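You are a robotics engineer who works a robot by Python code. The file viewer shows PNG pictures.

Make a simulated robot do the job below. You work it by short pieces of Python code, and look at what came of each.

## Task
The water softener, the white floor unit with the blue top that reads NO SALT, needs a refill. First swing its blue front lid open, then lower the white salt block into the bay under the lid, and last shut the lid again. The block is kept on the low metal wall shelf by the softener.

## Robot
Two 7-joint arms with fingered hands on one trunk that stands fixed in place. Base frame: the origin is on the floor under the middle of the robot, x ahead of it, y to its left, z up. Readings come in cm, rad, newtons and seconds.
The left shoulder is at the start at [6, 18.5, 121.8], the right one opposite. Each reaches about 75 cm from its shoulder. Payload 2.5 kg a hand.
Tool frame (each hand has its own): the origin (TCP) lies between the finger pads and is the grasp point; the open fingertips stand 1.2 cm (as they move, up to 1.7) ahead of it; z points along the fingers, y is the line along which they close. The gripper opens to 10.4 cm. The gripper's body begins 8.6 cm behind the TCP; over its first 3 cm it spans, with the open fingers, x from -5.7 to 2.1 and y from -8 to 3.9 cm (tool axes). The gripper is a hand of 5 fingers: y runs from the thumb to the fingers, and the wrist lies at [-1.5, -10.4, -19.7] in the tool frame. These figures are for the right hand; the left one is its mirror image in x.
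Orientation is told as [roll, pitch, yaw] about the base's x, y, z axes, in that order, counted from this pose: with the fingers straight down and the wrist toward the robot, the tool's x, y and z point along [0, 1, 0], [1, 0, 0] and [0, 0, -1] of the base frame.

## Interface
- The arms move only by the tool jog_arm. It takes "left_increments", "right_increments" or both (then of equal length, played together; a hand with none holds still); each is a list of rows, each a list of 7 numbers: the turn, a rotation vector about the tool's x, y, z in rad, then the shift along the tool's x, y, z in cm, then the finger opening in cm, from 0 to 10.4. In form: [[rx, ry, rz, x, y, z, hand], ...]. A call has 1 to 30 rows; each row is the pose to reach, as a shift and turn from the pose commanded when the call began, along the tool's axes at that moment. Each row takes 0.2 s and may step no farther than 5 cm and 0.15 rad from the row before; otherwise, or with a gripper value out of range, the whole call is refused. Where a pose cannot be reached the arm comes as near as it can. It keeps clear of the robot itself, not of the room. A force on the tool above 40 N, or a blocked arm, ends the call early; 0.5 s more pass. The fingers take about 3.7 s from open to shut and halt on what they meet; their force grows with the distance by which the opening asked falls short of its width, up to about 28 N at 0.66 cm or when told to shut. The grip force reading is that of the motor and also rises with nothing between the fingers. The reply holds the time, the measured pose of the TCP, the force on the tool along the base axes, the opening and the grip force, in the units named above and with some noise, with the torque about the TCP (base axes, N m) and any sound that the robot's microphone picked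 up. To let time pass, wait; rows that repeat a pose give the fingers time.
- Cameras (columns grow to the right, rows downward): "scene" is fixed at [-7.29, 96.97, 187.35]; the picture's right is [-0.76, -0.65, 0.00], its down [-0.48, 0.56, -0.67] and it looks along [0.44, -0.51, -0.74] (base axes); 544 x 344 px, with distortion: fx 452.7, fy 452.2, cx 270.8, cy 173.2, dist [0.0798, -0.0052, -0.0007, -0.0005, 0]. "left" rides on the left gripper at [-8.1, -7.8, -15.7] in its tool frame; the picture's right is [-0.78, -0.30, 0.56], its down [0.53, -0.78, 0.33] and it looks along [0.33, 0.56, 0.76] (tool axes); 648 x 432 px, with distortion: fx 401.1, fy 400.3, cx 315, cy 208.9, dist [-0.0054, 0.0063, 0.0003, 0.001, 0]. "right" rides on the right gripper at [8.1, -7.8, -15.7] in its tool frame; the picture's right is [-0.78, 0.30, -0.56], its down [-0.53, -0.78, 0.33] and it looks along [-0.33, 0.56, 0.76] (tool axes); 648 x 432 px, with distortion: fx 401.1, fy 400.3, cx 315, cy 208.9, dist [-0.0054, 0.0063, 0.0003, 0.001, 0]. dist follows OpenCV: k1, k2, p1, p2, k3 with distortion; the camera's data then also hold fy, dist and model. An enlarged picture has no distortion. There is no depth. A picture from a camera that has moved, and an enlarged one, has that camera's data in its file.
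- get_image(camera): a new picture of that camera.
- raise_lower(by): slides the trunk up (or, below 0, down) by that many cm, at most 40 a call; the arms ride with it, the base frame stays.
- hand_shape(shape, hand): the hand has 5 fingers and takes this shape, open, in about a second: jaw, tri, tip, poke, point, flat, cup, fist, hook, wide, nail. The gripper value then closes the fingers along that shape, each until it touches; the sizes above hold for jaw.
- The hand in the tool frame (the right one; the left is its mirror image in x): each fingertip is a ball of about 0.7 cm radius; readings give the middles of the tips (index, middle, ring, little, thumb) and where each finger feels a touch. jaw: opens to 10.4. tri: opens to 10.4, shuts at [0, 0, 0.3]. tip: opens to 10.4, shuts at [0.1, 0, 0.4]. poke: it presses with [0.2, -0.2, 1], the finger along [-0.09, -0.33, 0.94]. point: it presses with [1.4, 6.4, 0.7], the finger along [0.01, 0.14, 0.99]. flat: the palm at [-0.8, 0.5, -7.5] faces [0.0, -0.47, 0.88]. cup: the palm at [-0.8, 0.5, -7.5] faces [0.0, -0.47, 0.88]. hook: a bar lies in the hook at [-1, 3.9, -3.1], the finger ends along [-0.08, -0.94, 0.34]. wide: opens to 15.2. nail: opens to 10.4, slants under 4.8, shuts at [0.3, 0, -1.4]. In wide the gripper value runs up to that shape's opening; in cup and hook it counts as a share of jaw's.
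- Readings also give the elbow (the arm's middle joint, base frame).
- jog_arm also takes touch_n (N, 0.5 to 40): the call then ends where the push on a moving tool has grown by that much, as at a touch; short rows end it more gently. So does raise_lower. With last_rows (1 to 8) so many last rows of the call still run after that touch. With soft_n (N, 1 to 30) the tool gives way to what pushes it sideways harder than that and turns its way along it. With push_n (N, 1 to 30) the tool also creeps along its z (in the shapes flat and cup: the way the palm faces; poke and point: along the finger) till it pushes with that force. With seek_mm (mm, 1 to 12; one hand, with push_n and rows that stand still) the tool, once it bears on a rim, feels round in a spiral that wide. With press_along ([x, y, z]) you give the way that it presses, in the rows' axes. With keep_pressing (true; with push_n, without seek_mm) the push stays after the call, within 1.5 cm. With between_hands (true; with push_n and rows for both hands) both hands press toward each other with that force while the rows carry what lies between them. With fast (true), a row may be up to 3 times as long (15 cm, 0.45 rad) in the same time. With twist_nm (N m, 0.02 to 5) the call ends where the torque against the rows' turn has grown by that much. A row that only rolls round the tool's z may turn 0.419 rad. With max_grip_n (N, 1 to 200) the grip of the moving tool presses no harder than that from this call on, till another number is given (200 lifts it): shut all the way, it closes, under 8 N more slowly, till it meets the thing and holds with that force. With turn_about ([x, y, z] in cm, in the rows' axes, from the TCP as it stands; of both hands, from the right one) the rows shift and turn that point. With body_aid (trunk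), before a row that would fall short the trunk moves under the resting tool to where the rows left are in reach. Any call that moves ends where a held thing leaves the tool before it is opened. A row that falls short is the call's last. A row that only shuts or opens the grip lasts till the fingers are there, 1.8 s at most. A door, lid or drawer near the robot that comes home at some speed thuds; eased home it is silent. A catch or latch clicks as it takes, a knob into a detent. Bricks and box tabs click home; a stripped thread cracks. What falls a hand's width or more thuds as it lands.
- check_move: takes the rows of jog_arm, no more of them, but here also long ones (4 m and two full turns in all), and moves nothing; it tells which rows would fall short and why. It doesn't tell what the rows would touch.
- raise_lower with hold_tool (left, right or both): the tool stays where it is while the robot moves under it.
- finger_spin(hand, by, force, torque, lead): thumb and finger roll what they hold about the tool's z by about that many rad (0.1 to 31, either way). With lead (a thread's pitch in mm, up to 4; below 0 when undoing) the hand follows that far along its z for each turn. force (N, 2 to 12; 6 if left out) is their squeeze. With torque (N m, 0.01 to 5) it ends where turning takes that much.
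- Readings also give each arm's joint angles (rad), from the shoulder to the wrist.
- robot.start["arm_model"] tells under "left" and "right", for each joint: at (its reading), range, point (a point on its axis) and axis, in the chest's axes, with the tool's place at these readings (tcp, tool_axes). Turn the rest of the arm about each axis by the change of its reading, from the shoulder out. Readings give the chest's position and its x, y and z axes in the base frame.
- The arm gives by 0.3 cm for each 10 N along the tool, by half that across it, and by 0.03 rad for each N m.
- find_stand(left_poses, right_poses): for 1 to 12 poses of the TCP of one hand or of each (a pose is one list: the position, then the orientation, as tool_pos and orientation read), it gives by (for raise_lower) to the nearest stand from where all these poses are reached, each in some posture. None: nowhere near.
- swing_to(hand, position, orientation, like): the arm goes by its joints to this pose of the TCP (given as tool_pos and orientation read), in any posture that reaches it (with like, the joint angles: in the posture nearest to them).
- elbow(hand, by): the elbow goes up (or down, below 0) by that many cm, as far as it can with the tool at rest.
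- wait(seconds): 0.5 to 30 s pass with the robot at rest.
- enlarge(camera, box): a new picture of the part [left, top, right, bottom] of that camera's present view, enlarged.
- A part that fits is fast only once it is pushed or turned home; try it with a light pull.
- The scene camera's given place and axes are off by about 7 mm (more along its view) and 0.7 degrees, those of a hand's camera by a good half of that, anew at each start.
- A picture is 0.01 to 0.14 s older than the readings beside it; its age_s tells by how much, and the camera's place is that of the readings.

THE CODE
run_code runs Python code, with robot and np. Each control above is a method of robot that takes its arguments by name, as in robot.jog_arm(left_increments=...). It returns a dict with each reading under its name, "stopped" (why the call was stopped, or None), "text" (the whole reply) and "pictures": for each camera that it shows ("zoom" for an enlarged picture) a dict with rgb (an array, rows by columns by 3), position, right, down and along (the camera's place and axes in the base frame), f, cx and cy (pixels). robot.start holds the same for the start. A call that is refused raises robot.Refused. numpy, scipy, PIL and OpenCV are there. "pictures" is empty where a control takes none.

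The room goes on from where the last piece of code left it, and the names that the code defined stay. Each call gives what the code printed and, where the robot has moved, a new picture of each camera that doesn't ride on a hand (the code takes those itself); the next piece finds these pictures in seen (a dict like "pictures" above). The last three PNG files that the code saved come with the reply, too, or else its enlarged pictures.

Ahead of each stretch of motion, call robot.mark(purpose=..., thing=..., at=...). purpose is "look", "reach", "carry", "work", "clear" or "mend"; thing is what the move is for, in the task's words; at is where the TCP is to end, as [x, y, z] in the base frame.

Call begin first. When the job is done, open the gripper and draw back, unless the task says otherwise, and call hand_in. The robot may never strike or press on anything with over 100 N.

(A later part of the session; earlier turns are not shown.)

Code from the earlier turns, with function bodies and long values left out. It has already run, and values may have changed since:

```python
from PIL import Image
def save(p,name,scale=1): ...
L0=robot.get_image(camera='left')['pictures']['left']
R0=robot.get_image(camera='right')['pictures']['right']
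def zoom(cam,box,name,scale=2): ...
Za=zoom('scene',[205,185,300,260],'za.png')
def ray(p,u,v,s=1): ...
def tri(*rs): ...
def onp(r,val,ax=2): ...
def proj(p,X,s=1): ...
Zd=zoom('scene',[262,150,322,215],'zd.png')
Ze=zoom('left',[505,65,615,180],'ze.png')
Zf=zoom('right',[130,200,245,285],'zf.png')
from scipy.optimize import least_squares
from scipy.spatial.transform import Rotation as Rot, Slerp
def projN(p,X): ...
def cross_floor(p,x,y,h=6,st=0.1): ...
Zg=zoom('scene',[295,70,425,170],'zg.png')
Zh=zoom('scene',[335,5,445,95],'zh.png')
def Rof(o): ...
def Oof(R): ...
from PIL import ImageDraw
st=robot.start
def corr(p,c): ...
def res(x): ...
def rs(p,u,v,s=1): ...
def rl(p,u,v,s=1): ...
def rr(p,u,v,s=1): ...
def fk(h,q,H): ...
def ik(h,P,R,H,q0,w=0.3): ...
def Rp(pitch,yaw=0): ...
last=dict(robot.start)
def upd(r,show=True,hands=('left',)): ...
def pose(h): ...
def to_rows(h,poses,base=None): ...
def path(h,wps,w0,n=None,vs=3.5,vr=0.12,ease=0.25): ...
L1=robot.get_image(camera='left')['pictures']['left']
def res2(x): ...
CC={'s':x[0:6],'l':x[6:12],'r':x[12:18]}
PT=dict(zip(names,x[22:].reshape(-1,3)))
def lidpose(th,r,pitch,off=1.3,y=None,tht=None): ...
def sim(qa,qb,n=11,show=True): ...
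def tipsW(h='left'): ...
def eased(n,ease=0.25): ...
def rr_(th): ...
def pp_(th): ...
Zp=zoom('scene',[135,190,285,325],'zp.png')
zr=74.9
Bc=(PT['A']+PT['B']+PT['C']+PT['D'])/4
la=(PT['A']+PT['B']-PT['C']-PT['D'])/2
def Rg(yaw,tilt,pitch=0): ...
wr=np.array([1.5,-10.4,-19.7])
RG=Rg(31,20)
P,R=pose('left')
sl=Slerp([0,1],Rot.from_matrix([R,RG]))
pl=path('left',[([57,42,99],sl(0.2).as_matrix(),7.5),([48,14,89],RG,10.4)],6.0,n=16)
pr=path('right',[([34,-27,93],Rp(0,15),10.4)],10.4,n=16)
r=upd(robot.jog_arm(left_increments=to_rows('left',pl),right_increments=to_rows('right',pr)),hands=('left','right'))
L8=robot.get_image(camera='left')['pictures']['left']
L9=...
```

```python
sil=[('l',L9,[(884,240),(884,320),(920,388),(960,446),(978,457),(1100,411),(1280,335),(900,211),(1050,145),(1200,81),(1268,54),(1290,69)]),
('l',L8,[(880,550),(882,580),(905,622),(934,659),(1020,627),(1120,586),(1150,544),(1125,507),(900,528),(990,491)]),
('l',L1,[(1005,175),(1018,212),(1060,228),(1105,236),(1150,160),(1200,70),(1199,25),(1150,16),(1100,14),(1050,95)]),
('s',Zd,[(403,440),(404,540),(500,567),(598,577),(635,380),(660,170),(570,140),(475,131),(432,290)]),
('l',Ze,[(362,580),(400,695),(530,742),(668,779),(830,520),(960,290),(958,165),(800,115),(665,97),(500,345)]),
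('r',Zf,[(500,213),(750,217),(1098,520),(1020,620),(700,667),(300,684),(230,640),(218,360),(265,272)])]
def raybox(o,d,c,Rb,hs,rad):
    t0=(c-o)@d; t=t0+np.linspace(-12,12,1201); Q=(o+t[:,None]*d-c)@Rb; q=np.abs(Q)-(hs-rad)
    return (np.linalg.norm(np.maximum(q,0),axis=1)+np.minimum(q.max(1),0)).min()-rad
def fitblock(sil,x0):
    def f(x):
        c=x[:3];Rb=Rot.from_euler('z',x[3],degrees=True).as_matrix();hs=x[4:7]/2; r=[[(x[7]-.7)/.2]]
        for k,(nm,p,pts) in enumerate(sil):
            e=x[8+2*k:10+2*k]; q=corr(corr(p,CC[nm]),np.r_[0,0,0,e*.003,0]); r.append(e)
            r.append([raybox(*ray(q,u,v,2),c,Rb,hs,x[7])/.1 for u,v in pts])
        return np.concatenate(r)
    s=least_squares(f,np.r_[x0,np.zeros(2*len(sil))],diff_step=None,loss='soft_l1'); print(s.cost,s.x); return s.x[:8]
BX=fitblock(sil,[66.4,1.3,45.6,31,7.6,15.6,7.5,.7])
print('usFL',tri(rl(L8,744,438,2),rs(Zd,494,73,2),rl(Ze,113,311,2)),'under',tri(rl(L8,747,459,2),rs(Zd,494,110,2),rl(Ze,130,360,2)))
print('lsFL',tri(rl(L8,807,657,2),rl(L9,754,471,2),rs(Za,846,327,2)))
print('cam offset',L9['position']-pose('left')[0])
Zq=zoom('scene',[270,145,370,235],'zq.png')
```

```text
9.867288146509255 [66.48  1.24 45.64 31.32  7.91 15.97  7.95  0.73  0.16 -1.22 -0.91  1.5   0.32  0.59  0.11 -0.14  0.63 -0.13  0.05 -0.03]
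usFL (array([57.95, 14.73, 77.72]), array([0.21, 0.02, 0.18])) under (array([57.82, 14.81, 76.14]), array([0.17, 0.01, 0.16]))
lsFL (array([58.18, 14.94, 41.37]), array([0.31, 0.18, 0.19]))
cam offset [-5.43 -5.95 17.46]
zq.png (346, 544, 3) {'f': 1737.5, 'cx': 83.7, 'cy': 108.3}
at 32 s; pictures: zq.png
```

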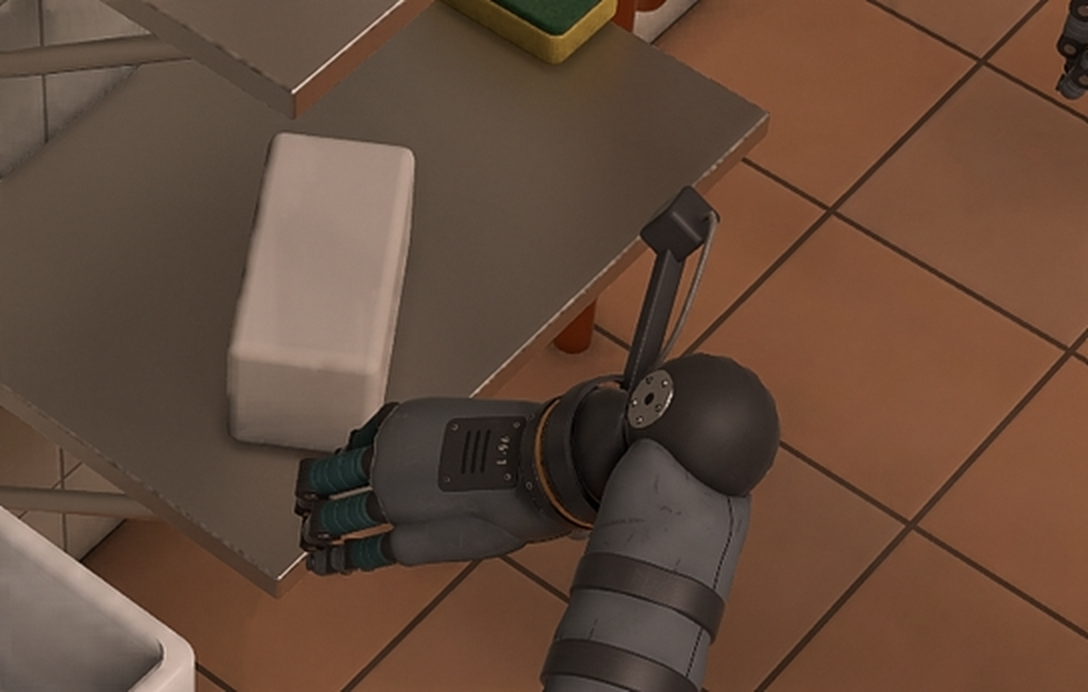

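```python
yawB=BX[3]; RG=Rg(yawB,20); ul=np.array([-np.sin(np.radians(yawB)),np.cos(np.radians(yawB)),0]); us=np.array([ul[1],-ul[0],0])
G=np.array([BX[0]-0.2,BX[1],46.5])-0.4*ul
Pre=G+5.5*ul+[0,0,5.9]; print(G,Pre)
pl=path('left',[([56,11,53.1],RG,10.4),(Pre,RG,10.4)],10.4,vs=2.8)
print(robot.check_move(left_increments=to_rows('left',pl+[((Pre+G)/2,RG,10.4),(G,RG,10.4)]))['text'])
robot.mark(purpose='reach',thing='white salt block',at=[float(v) for v in G])
upd(robot.jog_arm(left_increments=to_rows('left',pl)))
L10=robot.get_image(camera='left')['pictures']['left']; save(L10,'l10.png',2)
def drawbox(name,p,c,Rb,size,s=2,col='yellow'):
    im=Image.open(name); d=ImageDraw.Draw(im)
    V=[np.array([i,j,k]) for i in(-1,1) for j in(-1,1) for k in(-1,1)]
    for a in V:
        for b in V:
            if np.abs(a-b).sum()==2 and (a-b).sum()>0: d.line([*proj(p,c+Rb@(a*size/2),s),*proj(p,c+Rb@(b*size/2),s)],fill=col)
    im.save(name)
Rb=Rot.from_euler('z',yawB,degrees=True).as_matrix()
drawbox('l10.png',corr(L10,CC['l']),BX[:3],Rb,BX[4:7])
Zq=zoom('scene',[260,135,360,225],'zq.png')
print((tipsW()-BX[:3])@Rb)
```

```text
[66.49  0.9  46.5 ] [63.63  5.6  52.4 ]
every row is in reach
left fingertips at the last pose, as now bent (base frame): [[71.9, 3.3, 46.2], [71.2, 4.7, 45.6], [70.3, 6.2, 45.3], [68.9, 7.7, 46.5], [61.7, -2.3, 46.2]]
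time_s: 34.3
left_tool_pos: [63.8, 5.49, 52.18]
left_orientation: [-0.343, 0.001, 0.553]
left_ft_force: [-1.0, -0.3, -0.2]
left_moment: [0.0, -0.02, -0.01]
left_width: 10.31
left_gripper_force: 0.0
left_shape: jaw
left_fingertips: [[-0.66, 5.73, 0.24], [1.07, 5.92, 0.37], [2.9, 5.88, 0.08], [4.25, 5.48, -1.74], [-0.07, -5.88, 0.21]]
left_joint angles: [1.405, 0.278, -1.189, 1.171, 0.703, -1.377, 1.482]
left_elbow: [31.87, 24.32, 65.18]
left joints allow a turn about the tool's z of: [1.745, -0.698]
trunk travel left (down, up): [-24.2, 60.8]
chest position: [0.16, -0.05, 68.62]
STOPPED: None
zq.png (346, 544, 3) {'f': 1737.5, 'cx': 121.9, 'cy': 146.7}
[[ 5.65  4.36  6.53]
 [ 5.83  5.94  5.83]
 [ 5.78  7.76  5.48]
 [ 5.37  9.64  6.74]
 [-5.96  4.85  6.37]]
at 34 s; pictures: scene, l10.png, zq.png
```

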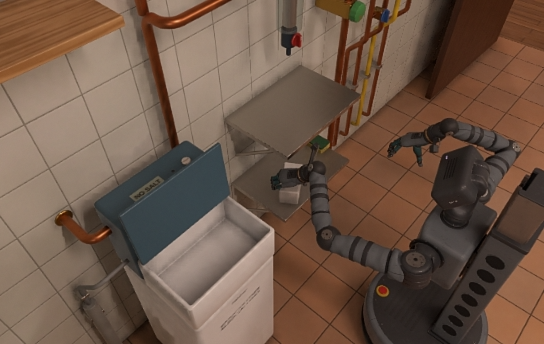

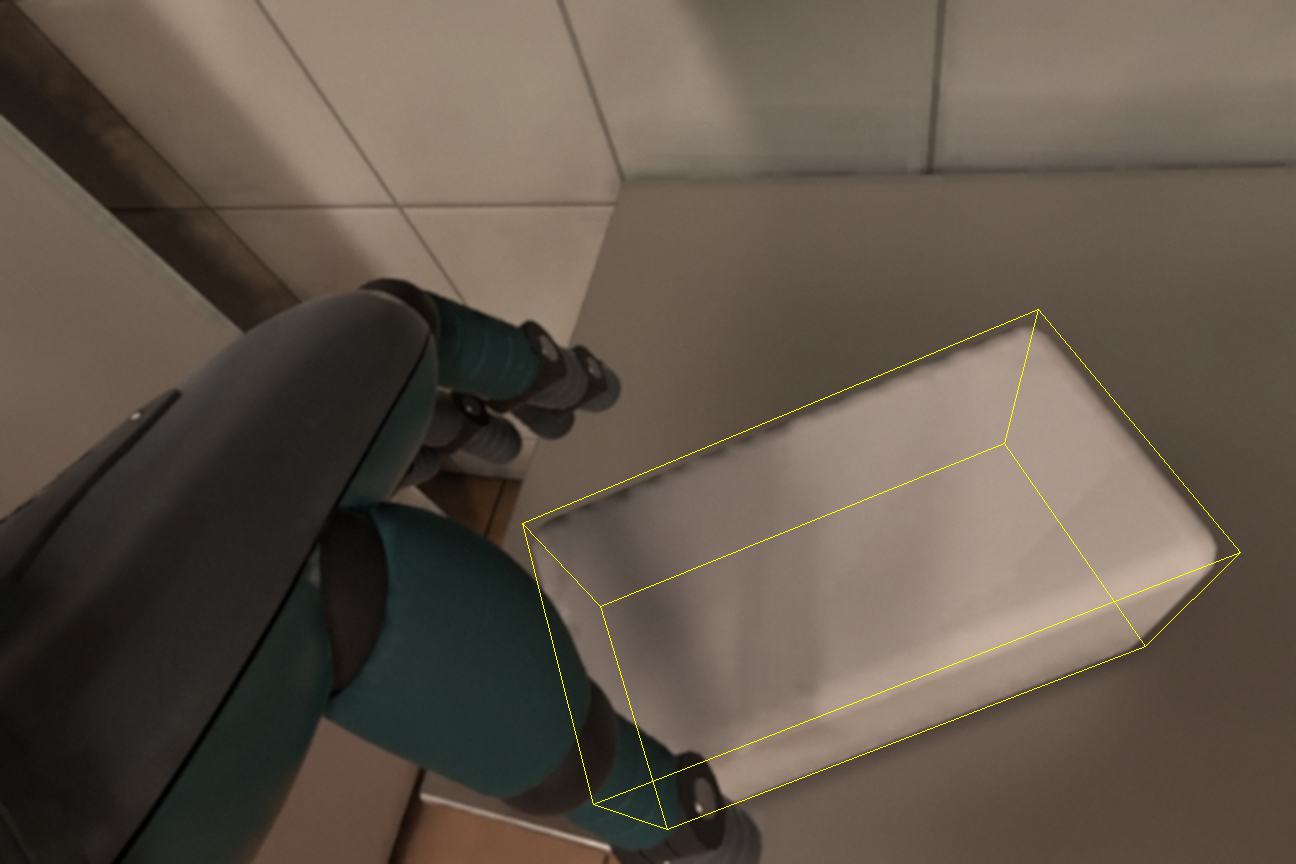

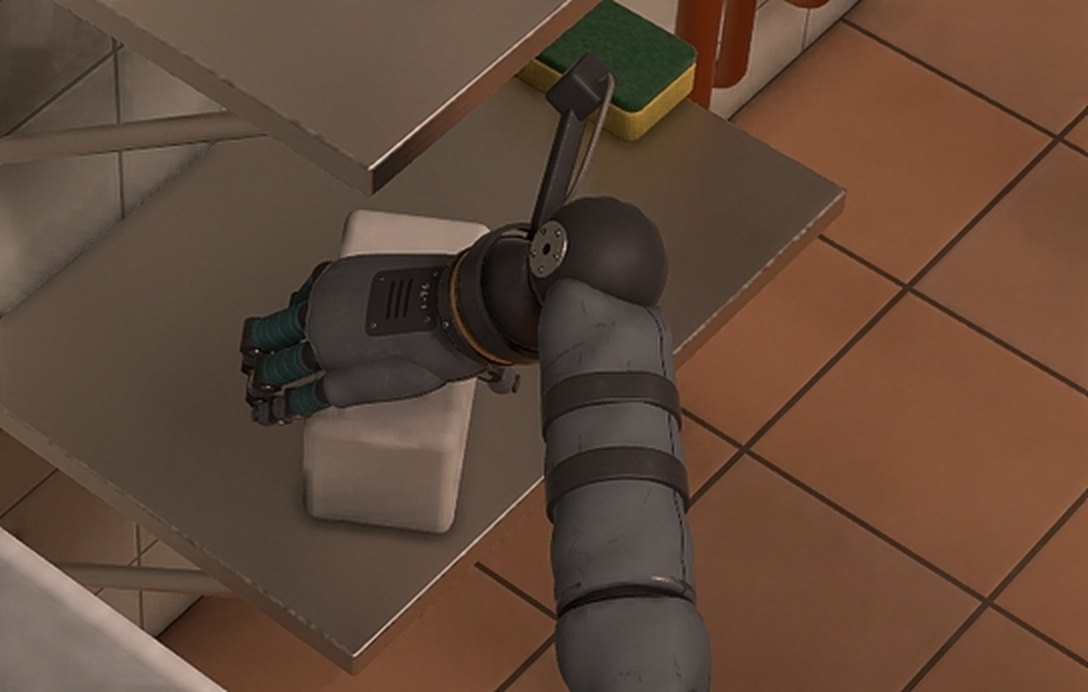

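```python
pl=path('left',[(G,RG,10.4)],10.4,vs=1.8)
robot.mark(purpose='reach',thing='white salt block',at=[float(v) for v in G])
r=upd(robot.jog_arm(left_increments=to_rows('left',pl)))
print((tipsW()-BX[:3])@Rb)
L11=robot.get_image(camera='left')['pictures']['left']; save(L11,'l11.png',2)
drawbox('l11.png',corr(L11,CC['l']),BX[:3],Rb,BX[4:7])
if r['stopped'] is None and np.linalg.norm(r['left_ft_force'])<4 and 'left_touch' not in r:
    upd(robot.jog_arm(left_increments=[[0,0,0,0,0,0,0]]))
    print((tipsW()-BX[:3])@Rb)
    L12=robot.get_image(camera='left')['pictures']['left']; save(L12,'l12.png',2)
    drawbox('l12.png',corr(L12,CC['l']),BX[:3],Rb,BX[4:7])
```

```text
time_s: 36.0
left_tool_pos: [66.77, 1.58, 47.42]
left_orientation: [-0.342, -0.01, 0.549]
left_ft_force: [-0.5, 8.2, 11.9]
left_moment: [0.43, 0.11, -0.2]
left_width: 10.31
left_gripper_force: 0.0
left_shape: jaw
left_fingertips: [[-0.66, 5.73, 0.24], [1.07, 5.92, 0.37], [2.9, 5.88, 0.08], [4.31, 5.85, -1.93], [0.07, -6.08, 0.04]]
left_touch: [-, -, -, [4.59, 3.65, -4.43], [-0.13, -4.26, -2.85]]
left_joint angles: [1.363, 0.045, -1.222, 0.801, 0.62, -1.182, 1.452]
left_elbow: [32.77, 17.77, 63.85]
left joints allow a turn about the tool's z of: [0.873, -0.349]
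trunk travel left (down, up): [-24.2, 60.8]
chest position: [0.18, 0.04, 68.72]
STOPPED: None
[[ 6.16 -0.55  1.83]
 [ 6.35  1.04  1.13]
 [ 6.31  2.86  0.79]
 [ 6.26  4.86  2.21]
 [-5.65  0.17  1.66]]
at 36 s; pictures: scene, l11.png
```

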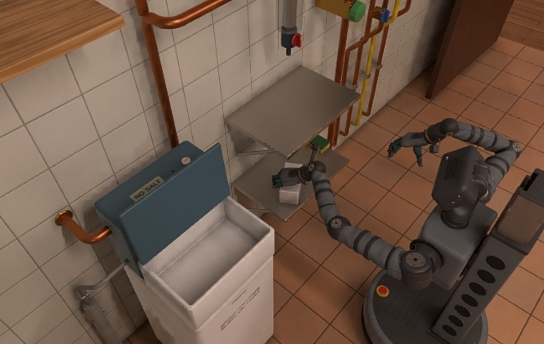

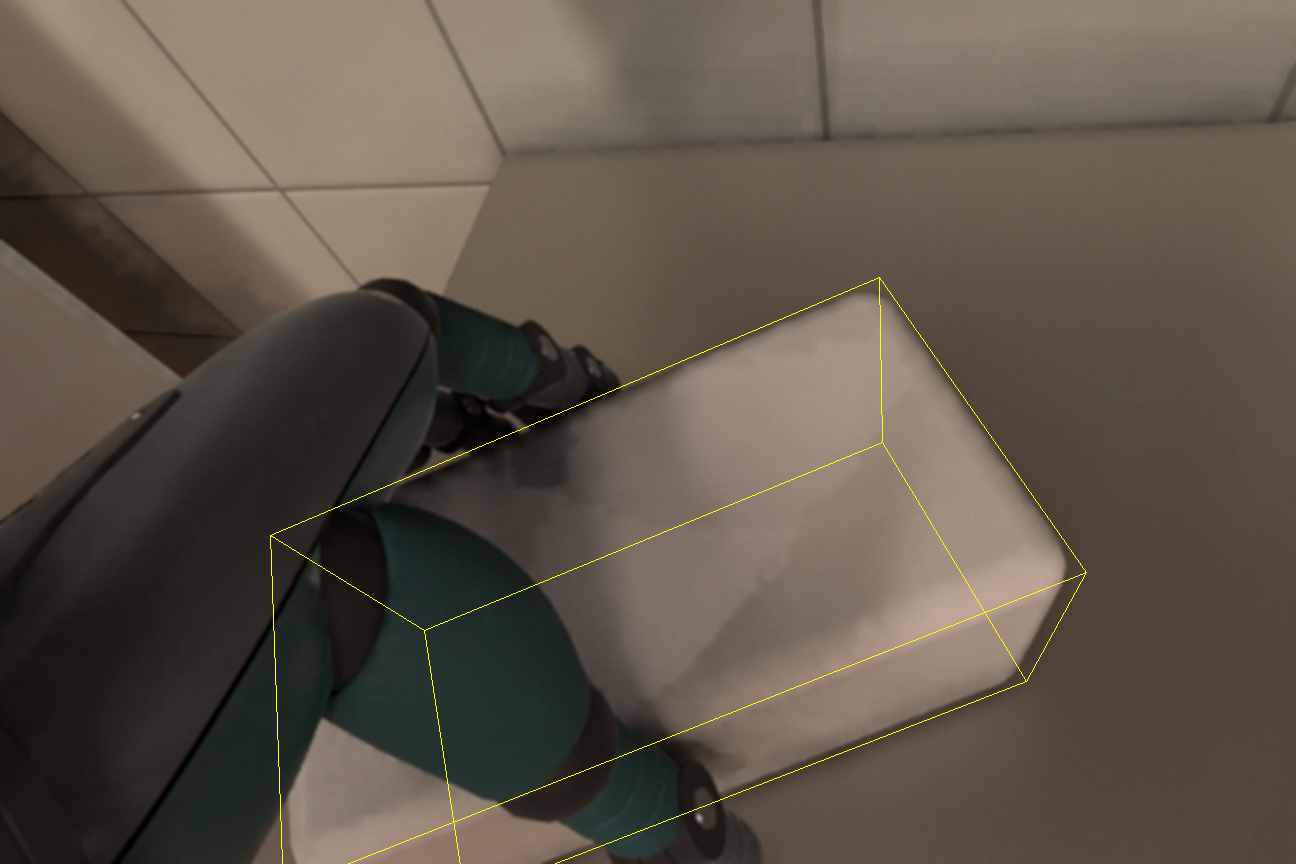

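```python
camT=dict(position=np.array([-8.1,-7.8,-15.7]),f=401.1,fy=400.3,cx=315.,cy=208.9)
P,R=pose('left')
for k in('right','down','along'): camT[k]=R.T@L11[k]
for w,pts in {10.4:[(405,303),(546,347),(592,370)],6:[(405,303),(545,339),(604,394)],2.8:[(405,303),(560,371),(622,438)]}.items():
    print(w,'index',[onp(rl(camT,u,v,2),xx,0) for (u,v),xx in zip(pts,(-0.9,-1.7,-1.5))])
for w,(u,v) in {10.4:(704,797),6:(684,751),4:(506*4/3,533*4/3),2.8:(668,686)}.items():
    print(w,'thumb IP',[onp(rl(camT,u,v,2),xx,0) for xx in(-0.8,-1.1,-1.4)])
P0_=np.array(st['left_tool_pos']);R0_=Rof(st['left_orientation'])
print('IP',R0_.T@(tri(rs(Zg,570,549,2),rl(L0,660,828,2))[0]-P0_),'MCP',R0_.T@(tri(rs(Zg,560,455,2),rl(L0,548,742,2))[0]-P0_))
P0_=np.array(st['right_tool_pos']);R0_=Rof(st['right_orientation'])
for n,a,b in [('IPdisc',(477,577),(566,771)),('PIPdisc',(236,430),(727,329)),('DIPdisc',(209,474),(679,348))]:
    X,e=tri(rs(Zh,*a,2),ray(R0,*b,2)); print(n,R0_.T@(X-P0_),e)
print([(P+R@t-BX[:3])@Rb for t in ([4.59,3.65,-4.43],[-0.13,-4.26,-2.85])])
Zq=zoom('scene',[265,145,335,215],'zq.png')
```

```text
10.4 index [array([-0.9 ,  4.29, -6.9 ]), array([-1.7 ,  4.47, -3.36]), array([-1.5 ,  5.14, -1.01])]
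6 index [array([-0.9 ,  4.29, -6.9 ]), array([-1.7 ,  4.77, -3.28]), array([-1.5 ,  4.41, -0.82])]
2.8 index [array([-0.9 ,  4.29, -6.9 ]), array([-1.7 ,  3.87, -3.07]), array([-1.5 ,  3.02, -0.72])]
10.4 thumb IP [array([-0.8 , -5.23, -1.25]), array([-1.1 , -5.34, -1.82]), array([-1.4 , -5.44, -2.38])]
6 thumb IP [array([-0.8 , -4.39, -1.43]), array([-1.1 , -4.53, -1.99]), array([-1.4 , -4.66, -2.55])]
4 thumb IP [array([-0.8 , -3.59, -1.27]), array([-1.1 , -3.76, -1.84]), array([-1.4 , -3.93, -2.41])]
2.8 thumb IP [array([-0.8 , -3.08, -1.21]), array([-1.1 , -3.27, -1.78]), array([-1.4 , -3.46, -2.35])]
IP [-0.19 -5.42 -1.93] MCP [-0.57 -4.2  -5.03]
IPdisc [ 0.27 -4.94 -1.16] [0.19 0.19]
PIPdisc [ 1.67  4.22 -3.96] [0.21 0.21]
DIPdisc [ 1.4   5.21 -1.5 ] [0.17 0.17]
[array([4.03, 5.96, 4.45]), array([-3.86,  0.96,  4.47])]
zq.png (346, 544, 3) {'f': 2233.4, 'cx': 128.1, 'cy': 139.3}
at 36 s; pictures: zq.png
```

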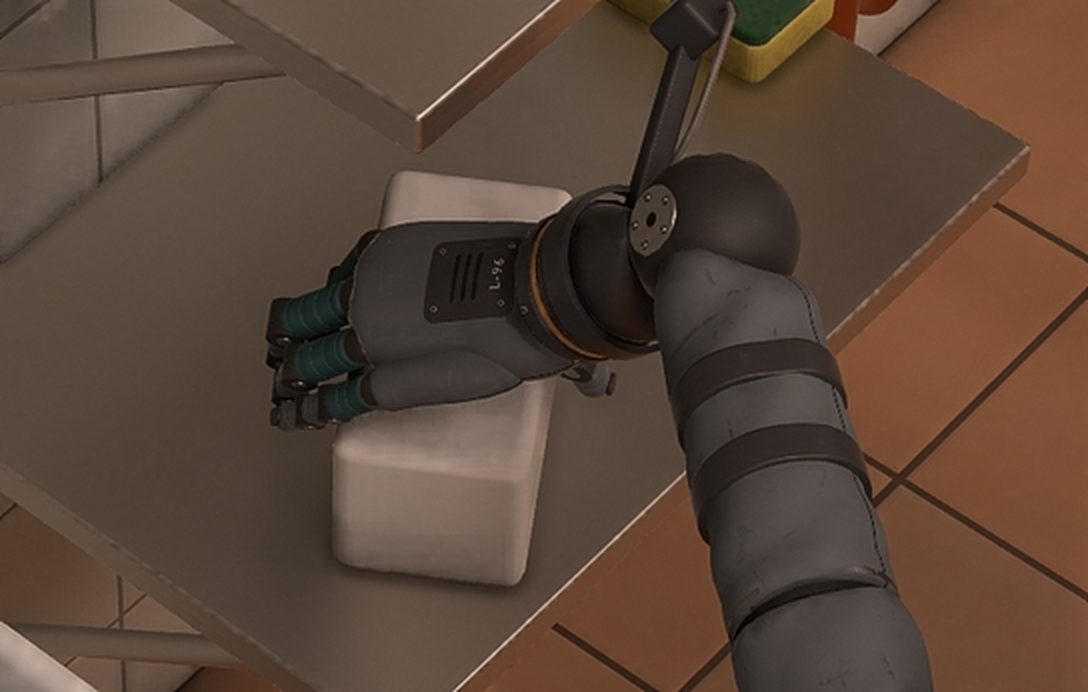

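```python
def shift(d,w,h='left',n=1):
    P,R=pose(h); return [[0,0,0,*map(float,R.T@np.array(d)*(i+1)/n),w] for i in range(n)]
robot.mark(purpose='reach',thing='white salt block',at=[66.6,1.1,47.8])
r=upd(robot.jog_arm(left_increments=shift([0,0,1.05],10.4)))
print((pose('left')[0]-BX[:3])@Rb)
if 47.5<pose('left')[0][2]<48.15:
    upd(robot.jog_arm(left_increments=[[0,0,0,0,0,0,0]]))
    print((tipsW()-BX[:3])@Rb)
L12=robot.get_image(camera='left')['pictures']['left']; save(L12,'l12.png',2)
drawbox('l12.png',corr(L12,CC['l']),BX[:3],Rb,BX[4:7])
```

```text
time_s: 36.9
left_tool_pos: [66.57, 1.04, 47.64]
left_orientation: [-0.347, 0.0, 0.543]
left_ft_force: [-0.4, 4.1, 1.0]
left_moment: [0.01, 0.01, -0.2]
left_width: 10.12
left_gripper_force: 0.0
left_shape: jaw
left_fingertips: [[-0.66, 5.73, 0.24], [1.07, 5.92, 0.37], [2.9, 5.88, 0.08], [4.3, 5.62, -1.8], [0.04, -5.95, 0.04]]
left_touch: [-, -, -, [4.61, 3.61, -4.09], [-0.12, -4.19, -2.4]]
left_joint angles: [1.372, 0.044, -1.21, 0.801, 0.635, -1.189, 1.44]
left_elbow: [32.74, 17.85, 63.9]
left joints allow a turn about the tool's z of: [1.047, -0.349]
trunk travel left (down, up): [-24.2, 60.8]
chest position: [0.16, -0.1, 68.66]
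STOPPED: None
[-0.03 -0.22  2.  ]
time_s: 39.0
left_tool_pos: [66.5, 0.87, 47.68]
left_orientation: [-0.351, -0.004, 0.533]
left_ft_force: [-1.2, 2.9, 3.1]
left_mean force: [1.32, 2.99, 1.63]
left_moment: [0.19, -0.05, -0.39]
left_width: 8.44
left_gripper_force: 27.8
left_shape: jaw
left_fingertips: [[-0.55, 4.53, 0.59], [1.08, 4.32, 0.35], [2.81, 4.35, 0.02], [4.36, 5.58, -1.87], [-0.06, -4.72, 0.42]]
left_touch: [[-0.65, 4.09, -2.04], [1.09, 3.85, 0.37], [2.9, 3.94, 0.03], [4.59, 3.76, -3.98], [-0.09, -4.08, -2.31]]
left_joint angles: [1.37, 0.049, -1.21, 0.815, 0.634, -1.19, 1.44]
left_elbow: [32.66, 17.74, 63.94]
left joints allow a turn about the tool's z of: [1.047, -0.349]
trunk travel left (down, up): [-24.2, 60.8]
chest position: [0.13, -0.1, 68.67]
STOPPED: None
[[ 4.35 -1.11  1.69]
 [ 4.16  0.51  1.36]
 [ 4.21  2.24  1.07]
 [ 5.47  4.33  2.32]
 [-4.9  -0.47  1.65]]
at 39 s; pictures: scene, l12.png
```

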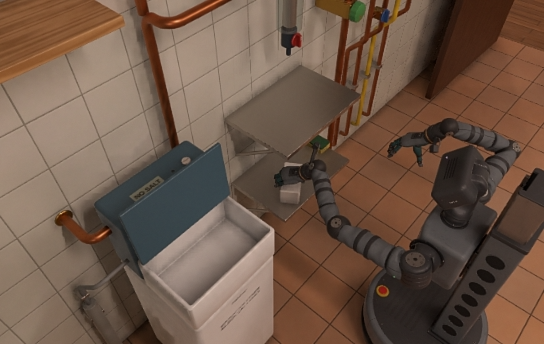

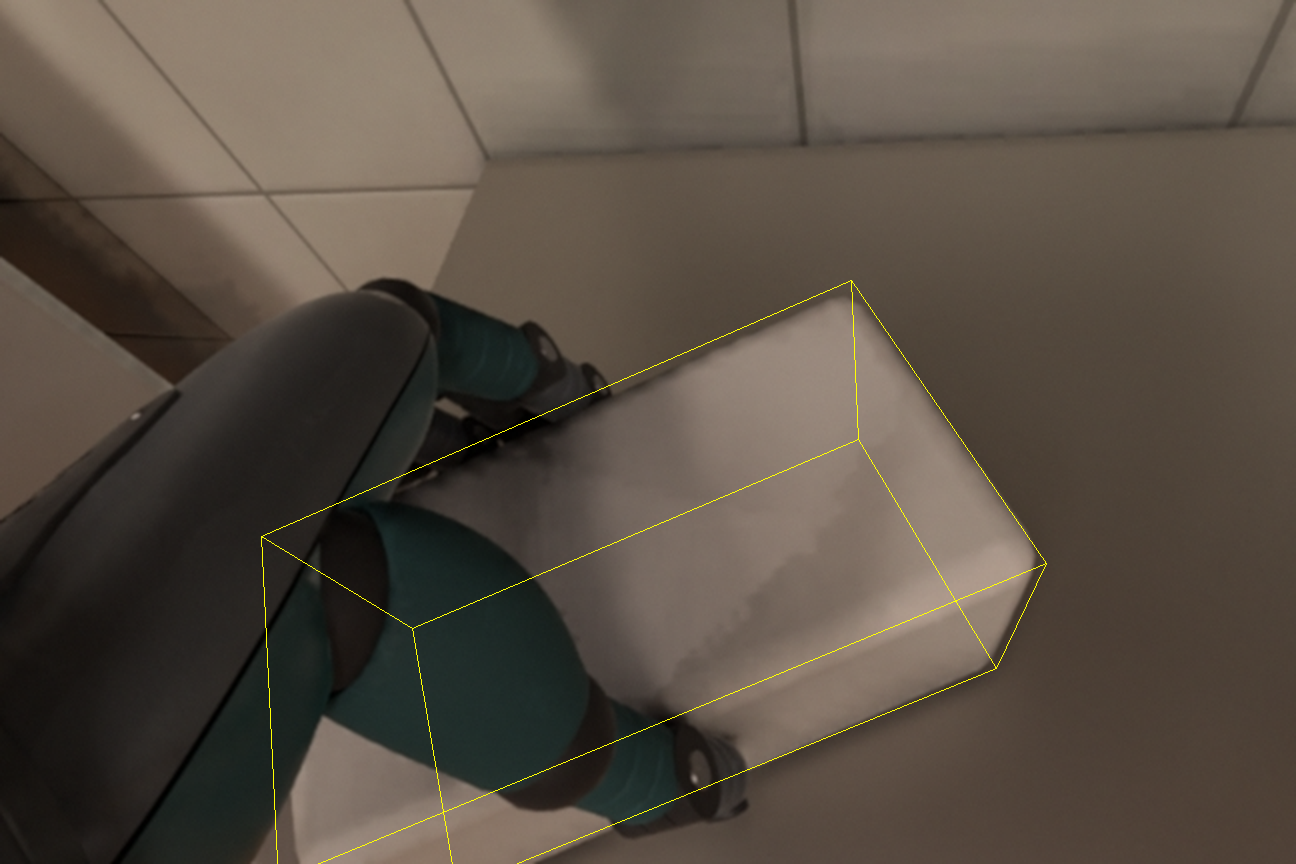

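```python
Pg,Rgr=pose('left')
robot.mark(purpose='carry',thing='white salt block',at=[66.5,0.9,50.0])
r=upd(robot.jog_arm(left_increments=shift([0,0,2.8],0,n=5)))
L13=robot.get_image(camera='left')['pictures']['left']; save(L13,'l13.png',2)
cT=Rgr.T@(BX[:3]-Pg); RbT=Rgr.T@Rb
def held(name,p):
    P,R=pose('left'); drawbox(name,corr(p,CC['l']),P+R@cT,R@RbT,BX[4:7])
held('l13.png',L13)
Zq=zoom('scene',[265,145,335,215],'zq.png')
```

```text
time_s: 41.1
left_tool_pos: [66.47, 0.99, 50.41]
left_orientation: [-0.352, 0.01, 0.545]
left_ft_force: [-0.8, -0.2, -19.5]
left_moment: [-0.05, 0.01, 0.0]
left_width: 8.69
left_gripper_force: 28.0
left_shape: jaw
left_fingertips: [[-0.53, 4.88, 0.49], [1.25, 4.52, 0.37], [2.82, 4.39, 0.05], [4.36, 5.58, -1.87], [0.09, -4.47, 0.49]]
left_touch: [[-0.7, 4.09, -1.86], [1.18, 3.97, 0.4], [2.79, 4.06, 0.05], [4.54, 3.93, -3.82], [-0.13, -3.91, -2.27]]
left_joint angles: [1.415, 0.054, -1.176, 0.843, 0.653, -1.26, 1.431]
left_elbow: [32.71, 18.03, 65.28]
left joints allow a turn about the tool's z of: [1.396, -0.349]
trunk travel left (down, up): [-24.2, 60.8]
chest position: [0.56, -0.12, 68.58]
STOPPED: None
zq.png (346, 544, 3) {'f': 2233.4, 'cx': 128.1, 'cy': 139.3}
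at 41 s; pictures: scene, l13.png, zq.png
```

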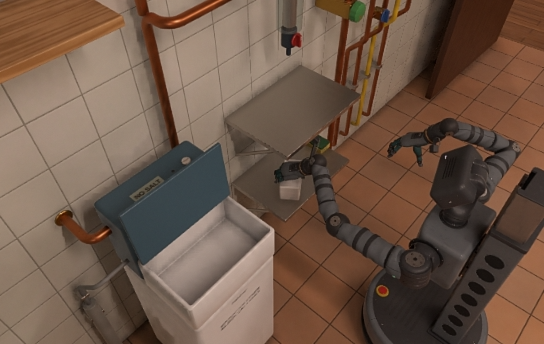

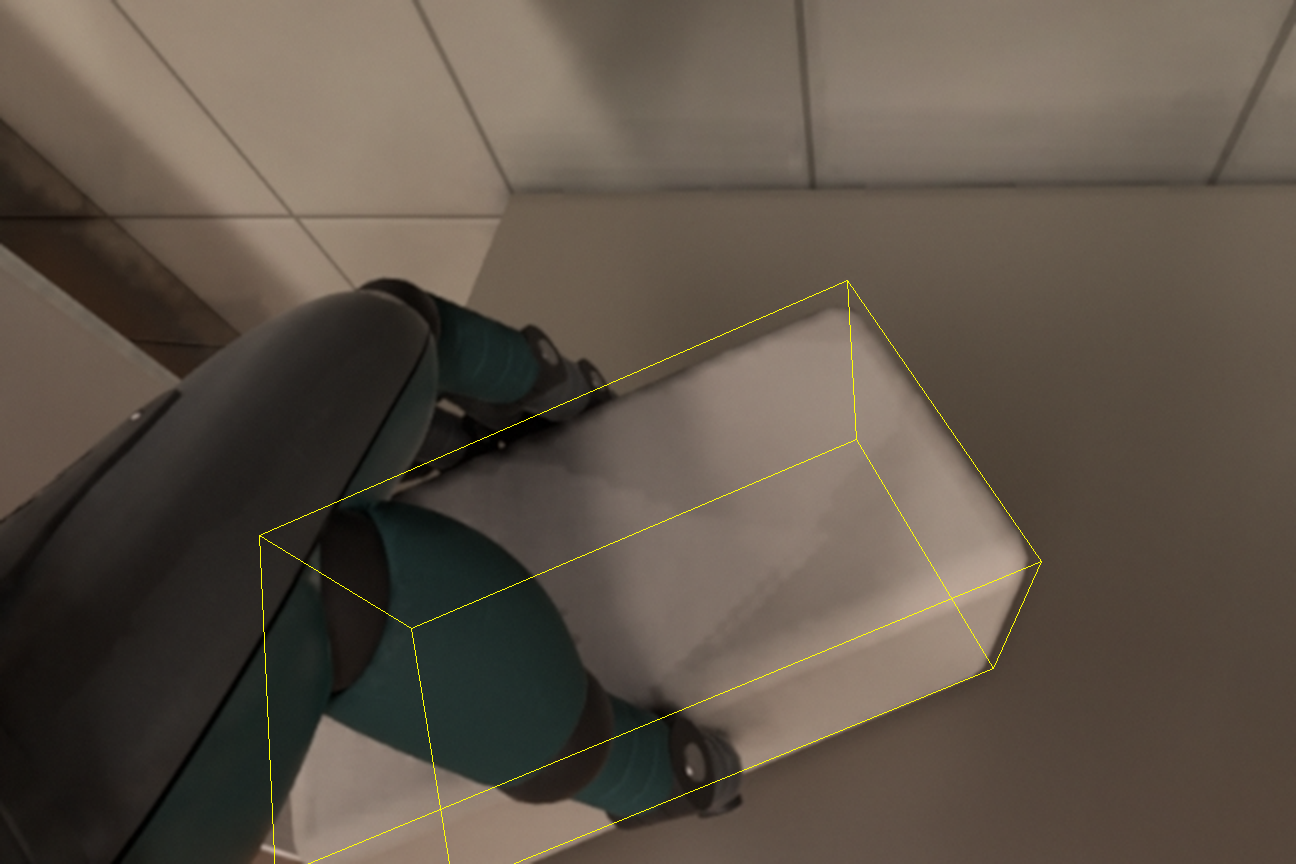

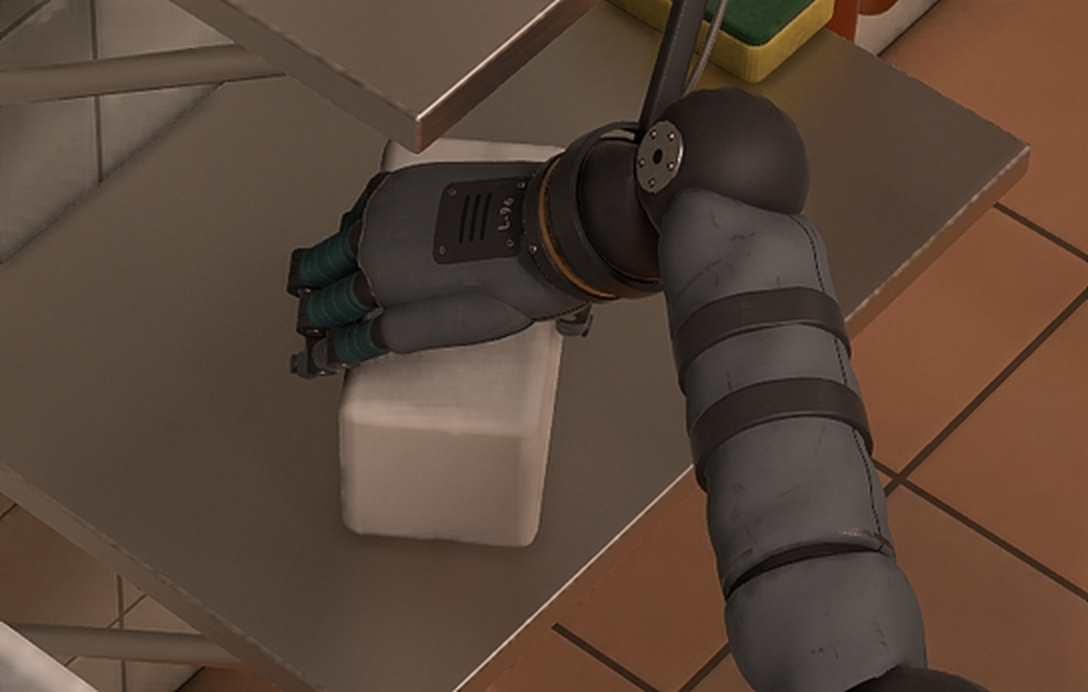

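```python
pl=path('left',[([56,7,50.8],pose('left')[1],0),([46,19,54],pose('left')[1],0)],0,vs=2.4,ease=0.3)
print(len(pl),robot.check_move(left_increments=to_rows('left',pl))['text'])
r=upd(robot.wait(seconds=1.0))
L14=robot.get_image(camera='left')['pictures']['left']; save(L14,'l14.png',2); held('l14.png',L14)
print(robot.find_stand(left_poses=[[53,51,84,*map(float,Oof(Rg(24,20)))],[53,51,68.5,*map(float,Oof(Rg(24,20)))]])['text'])
```

```text
17 every row is in reach
left fingertips at the last pose, as now bent (base frame): [[50.5, 21.0, 53.6], [49.3, 22.2, 53.1], [48.4, 23.5, 52.8], [48.3, 25.9, 54.1], [42.2, 16.5, 53.4]]
time_s: 42.1
left_tool_pos: [66.48, 0.98, 50.38]
left_orientation: [-0.352, 0.01, 0.545]
left_ft_force: [1.0, 0.2, -19.7]
left_mean force: [0.13, -0.01, -19.49]
left_moment: [-0.05, -0.02, -0.01]
left_width: 8.69
left_gripper_force: 28.1
left_shape: jaw
left_fingertips: [[-0.53, 4.88, 0.49], [1.25, 4.52, 0.37], [2.82, 4.39, 0.05], [4.36, 5.58, -1.87], [0.09, -4.47, 0.49]]
left_touch: [[-0.72, 4.08, -1.78], [1.14, 4.01, 0.34], [2.84, 4.0, 0.13], [4.64, 3.89, -3.79], [-0.13, -3.89, -2.19]]
left_joint angles: [1.415, 0.054, -1.178, 0.843, 0.653, -1.26, 1.431]
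left_elbow: [32.71, 18.03, 65.28]
trunk travel left (down, up): [-24.2, 60.8]
chest position: [0.56, -0.12, 68.58]
STOPPED: None
by: None
at 42 s; pictures: scene, l14.png
```

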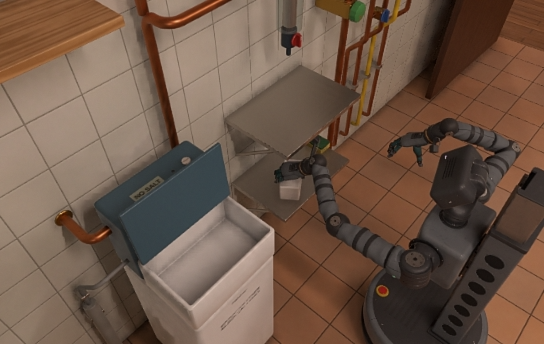

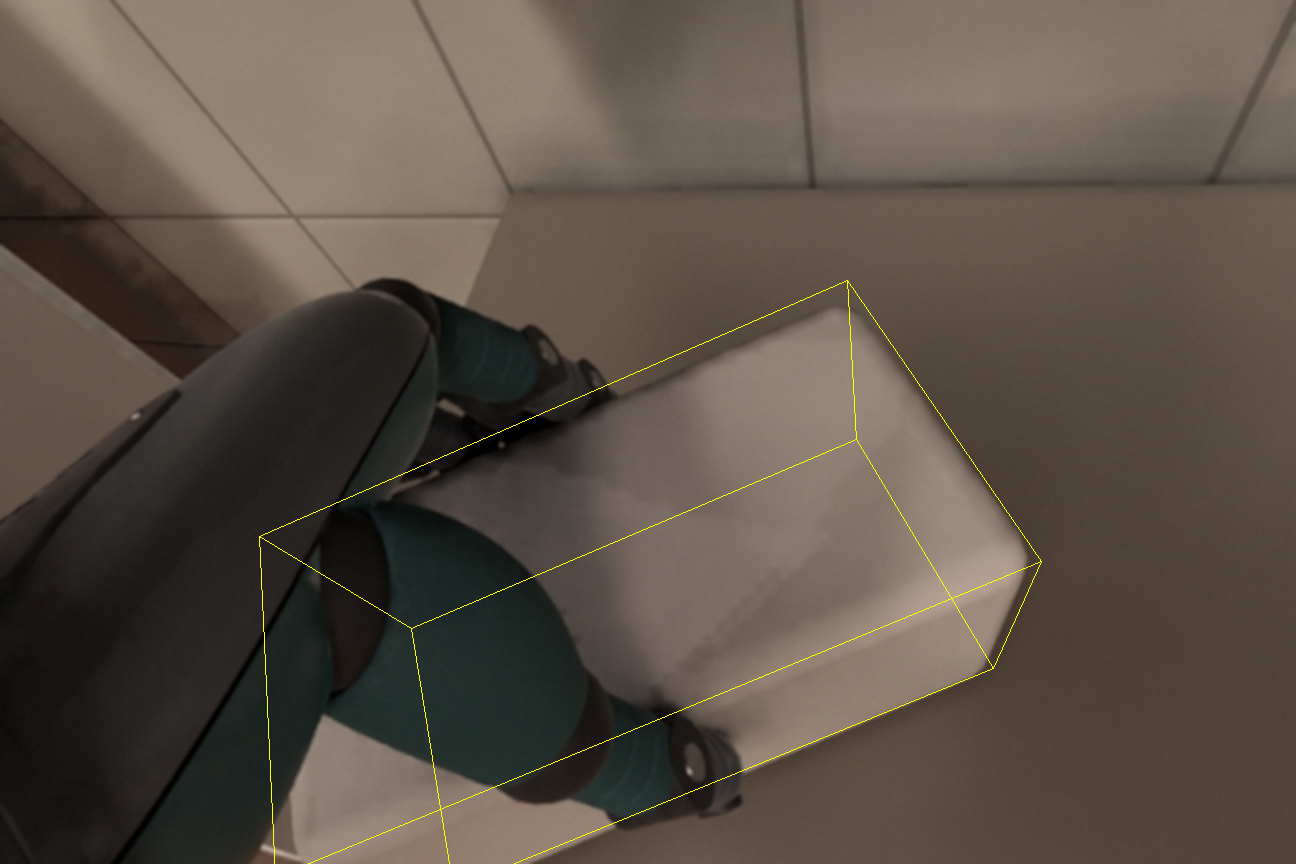

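```python
for (xx,yy,yaw) in [(53,51,24),(53,50,24),(53,50,31),(52.5,49.5,31),(53,50,40),(52,49,20)]:
    o=[*map(float,Oof(Rg(yaw,20)))]
    w=np.array([xx,yy,0])+Rg(yaw,20)@wr
    print(xx,yy,yaw,round(np.hypot(w[0]-6.1,w[1]-18.5),1),[robot.find_stand(left_poses=p)['text'] for p in ([[xx,yy,84,*o]],[[xx,yy,68.5,*o]],[[xx,yy,83.5,*o],[xx,yy,68.5,*o]])])
# same geometry, as if the trunk stood 26 cm higher
for (xx,yy,yaw) in [(53,51,24),(53,50.5,28)]:
    ex=[(np.array([xx,yy,zz-26]),Rg(yaw,20),0) for zz in (84,76,68)]
    print(robot.check_move(left_increments=to_rows('left',pl+ex))['text'].split('\n')[0])
```

```text
53 51 24 49.4 ['by: 30.0', 'by: 20.0', 'by: None']
53 50 24 48.6 ['by: 30.0', 'by: 20.0', 'by: None']
53 50 31 47.3 ['by: 30.0', 'by: 20.0', 'by: 20.0']
52.5 49.5 31 46.6 ['by: 30.0', 'by: 20.0', 'by: 20.0']
53 50 40 45.8 ['by: 30.0', 'by: 20.0', 'by: 20.0']
52 49 20 48.0 ['by: 30.0', 'by: 20.0', 'by: 20.0']
every row is in reach
every row is in reach
at 42 s; pictures: scene
```

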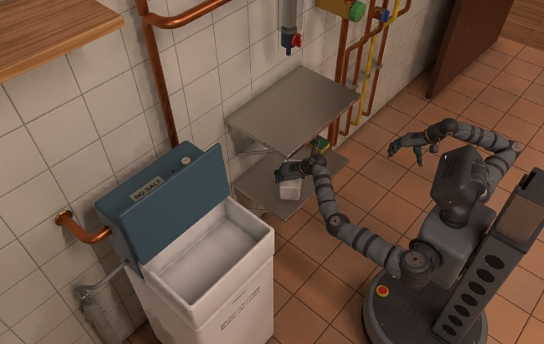

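```python
Rc_=pose('left')[1]
pl=path('left',[([56,7,50.8],Rc_,0),([46.5,20,56.5],Rc_,0)],0,vs=2.4,ease=0.3)
robot.mark(purpose='carry',thing='white salt block',at=[46.5,20,82.5])
r=upd(robot.jog_arm(left_increments=to_rows('left',pl)))
L15=robot.get_image(camera='left')['pictures']['left']; save(L15,'l15.png',2); held('l15.png',L15)
if r['stopped'] is None and r['left_ft_force'][2]<-16 and abs(r['left_width']-8.69)<0.5:
    r=upd(robot.raise_lower(by=26))
    L16=robot.get_image(camera='left')['pictures']['left']; save(L16,'l16.png',2); held('l16.png',L16)
```

```text
time_s: 46.2
left_tool_pos: [46.47, 20.02, 56.41]
left_orientation: [-0.354, 0.007, 0.545]
left_ft_force: [0.4, 1.0, -19.5]
left_moment: [-0.07, -0.03, 0.04]
left_width: 8.72
left_gripper_force: 28.2
left_shape: jaw
left_fingertips: [[-0.53, 4.88, 0.49], [1.25, 4.52, 0.37], [2.82, 4.39, 0.05], [4.36, 5.58, -1.87], [0.09, -4.47, 0.49]]
left_touch: [[-0.7, 4.14, -1.73], [1.12, 3.97, 0.34], [2.82, 4.06, 0.04], [4.64, 3.99, -3.76], [-0.01, -3.85, -2.2]]
left_joint angles: [1.246, 1.087, -0.949, 2.185, 0.984, -1.593, 1.599]
left_elbow: [19.4, 41.68, 65.53]
left joints allow a turn about the tool's z of: [4.014, -1.745]
trunk travel left (down, up): [-24.2, 60.8]
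chest position: [0.28, 0.14, 69.09]
STOPPED: None
time_s: 50.0
left_tool_pos: [46.42, 20.19, 82.55]
left_orientation: [-0.352, 0.007, 0.546]
left_ft_force: [-0.4, -0.4, -19.9]
left_moment: [-0.06, -0.05, 0.0]
left_width: 8.72
left_gripper_force: 28.5
left_shape: jaw
left_fingertips: [[-0.53, 4.88, 0.49], [1.25, 4.52, 0.37], [2.82, 4.39, 0.05], [4.36, 5.58, -1.87], [0.09, -4.47, 0.49]]
left_touch: [[-0.7, 4.08, -1.62], [1.04, 4.09, 0.39], [2.8, 4.1, 0.0], [4.59, 4.06, -3.64], [-0.09, -3.89, -2.21]]
left_joint angles: [1.246, 1.089, -0.948, 2.19, 0.986, -1.597, 1.602]
left_elbow: [19.79, 41.47, 91.63]
trunk travel left (down, up): [-50.2, 34.8]
chest position: [0.54, 0.07, 95.0]
STOPPED: None
at 50 s; pictures: scene, l15.png, l16.png
```

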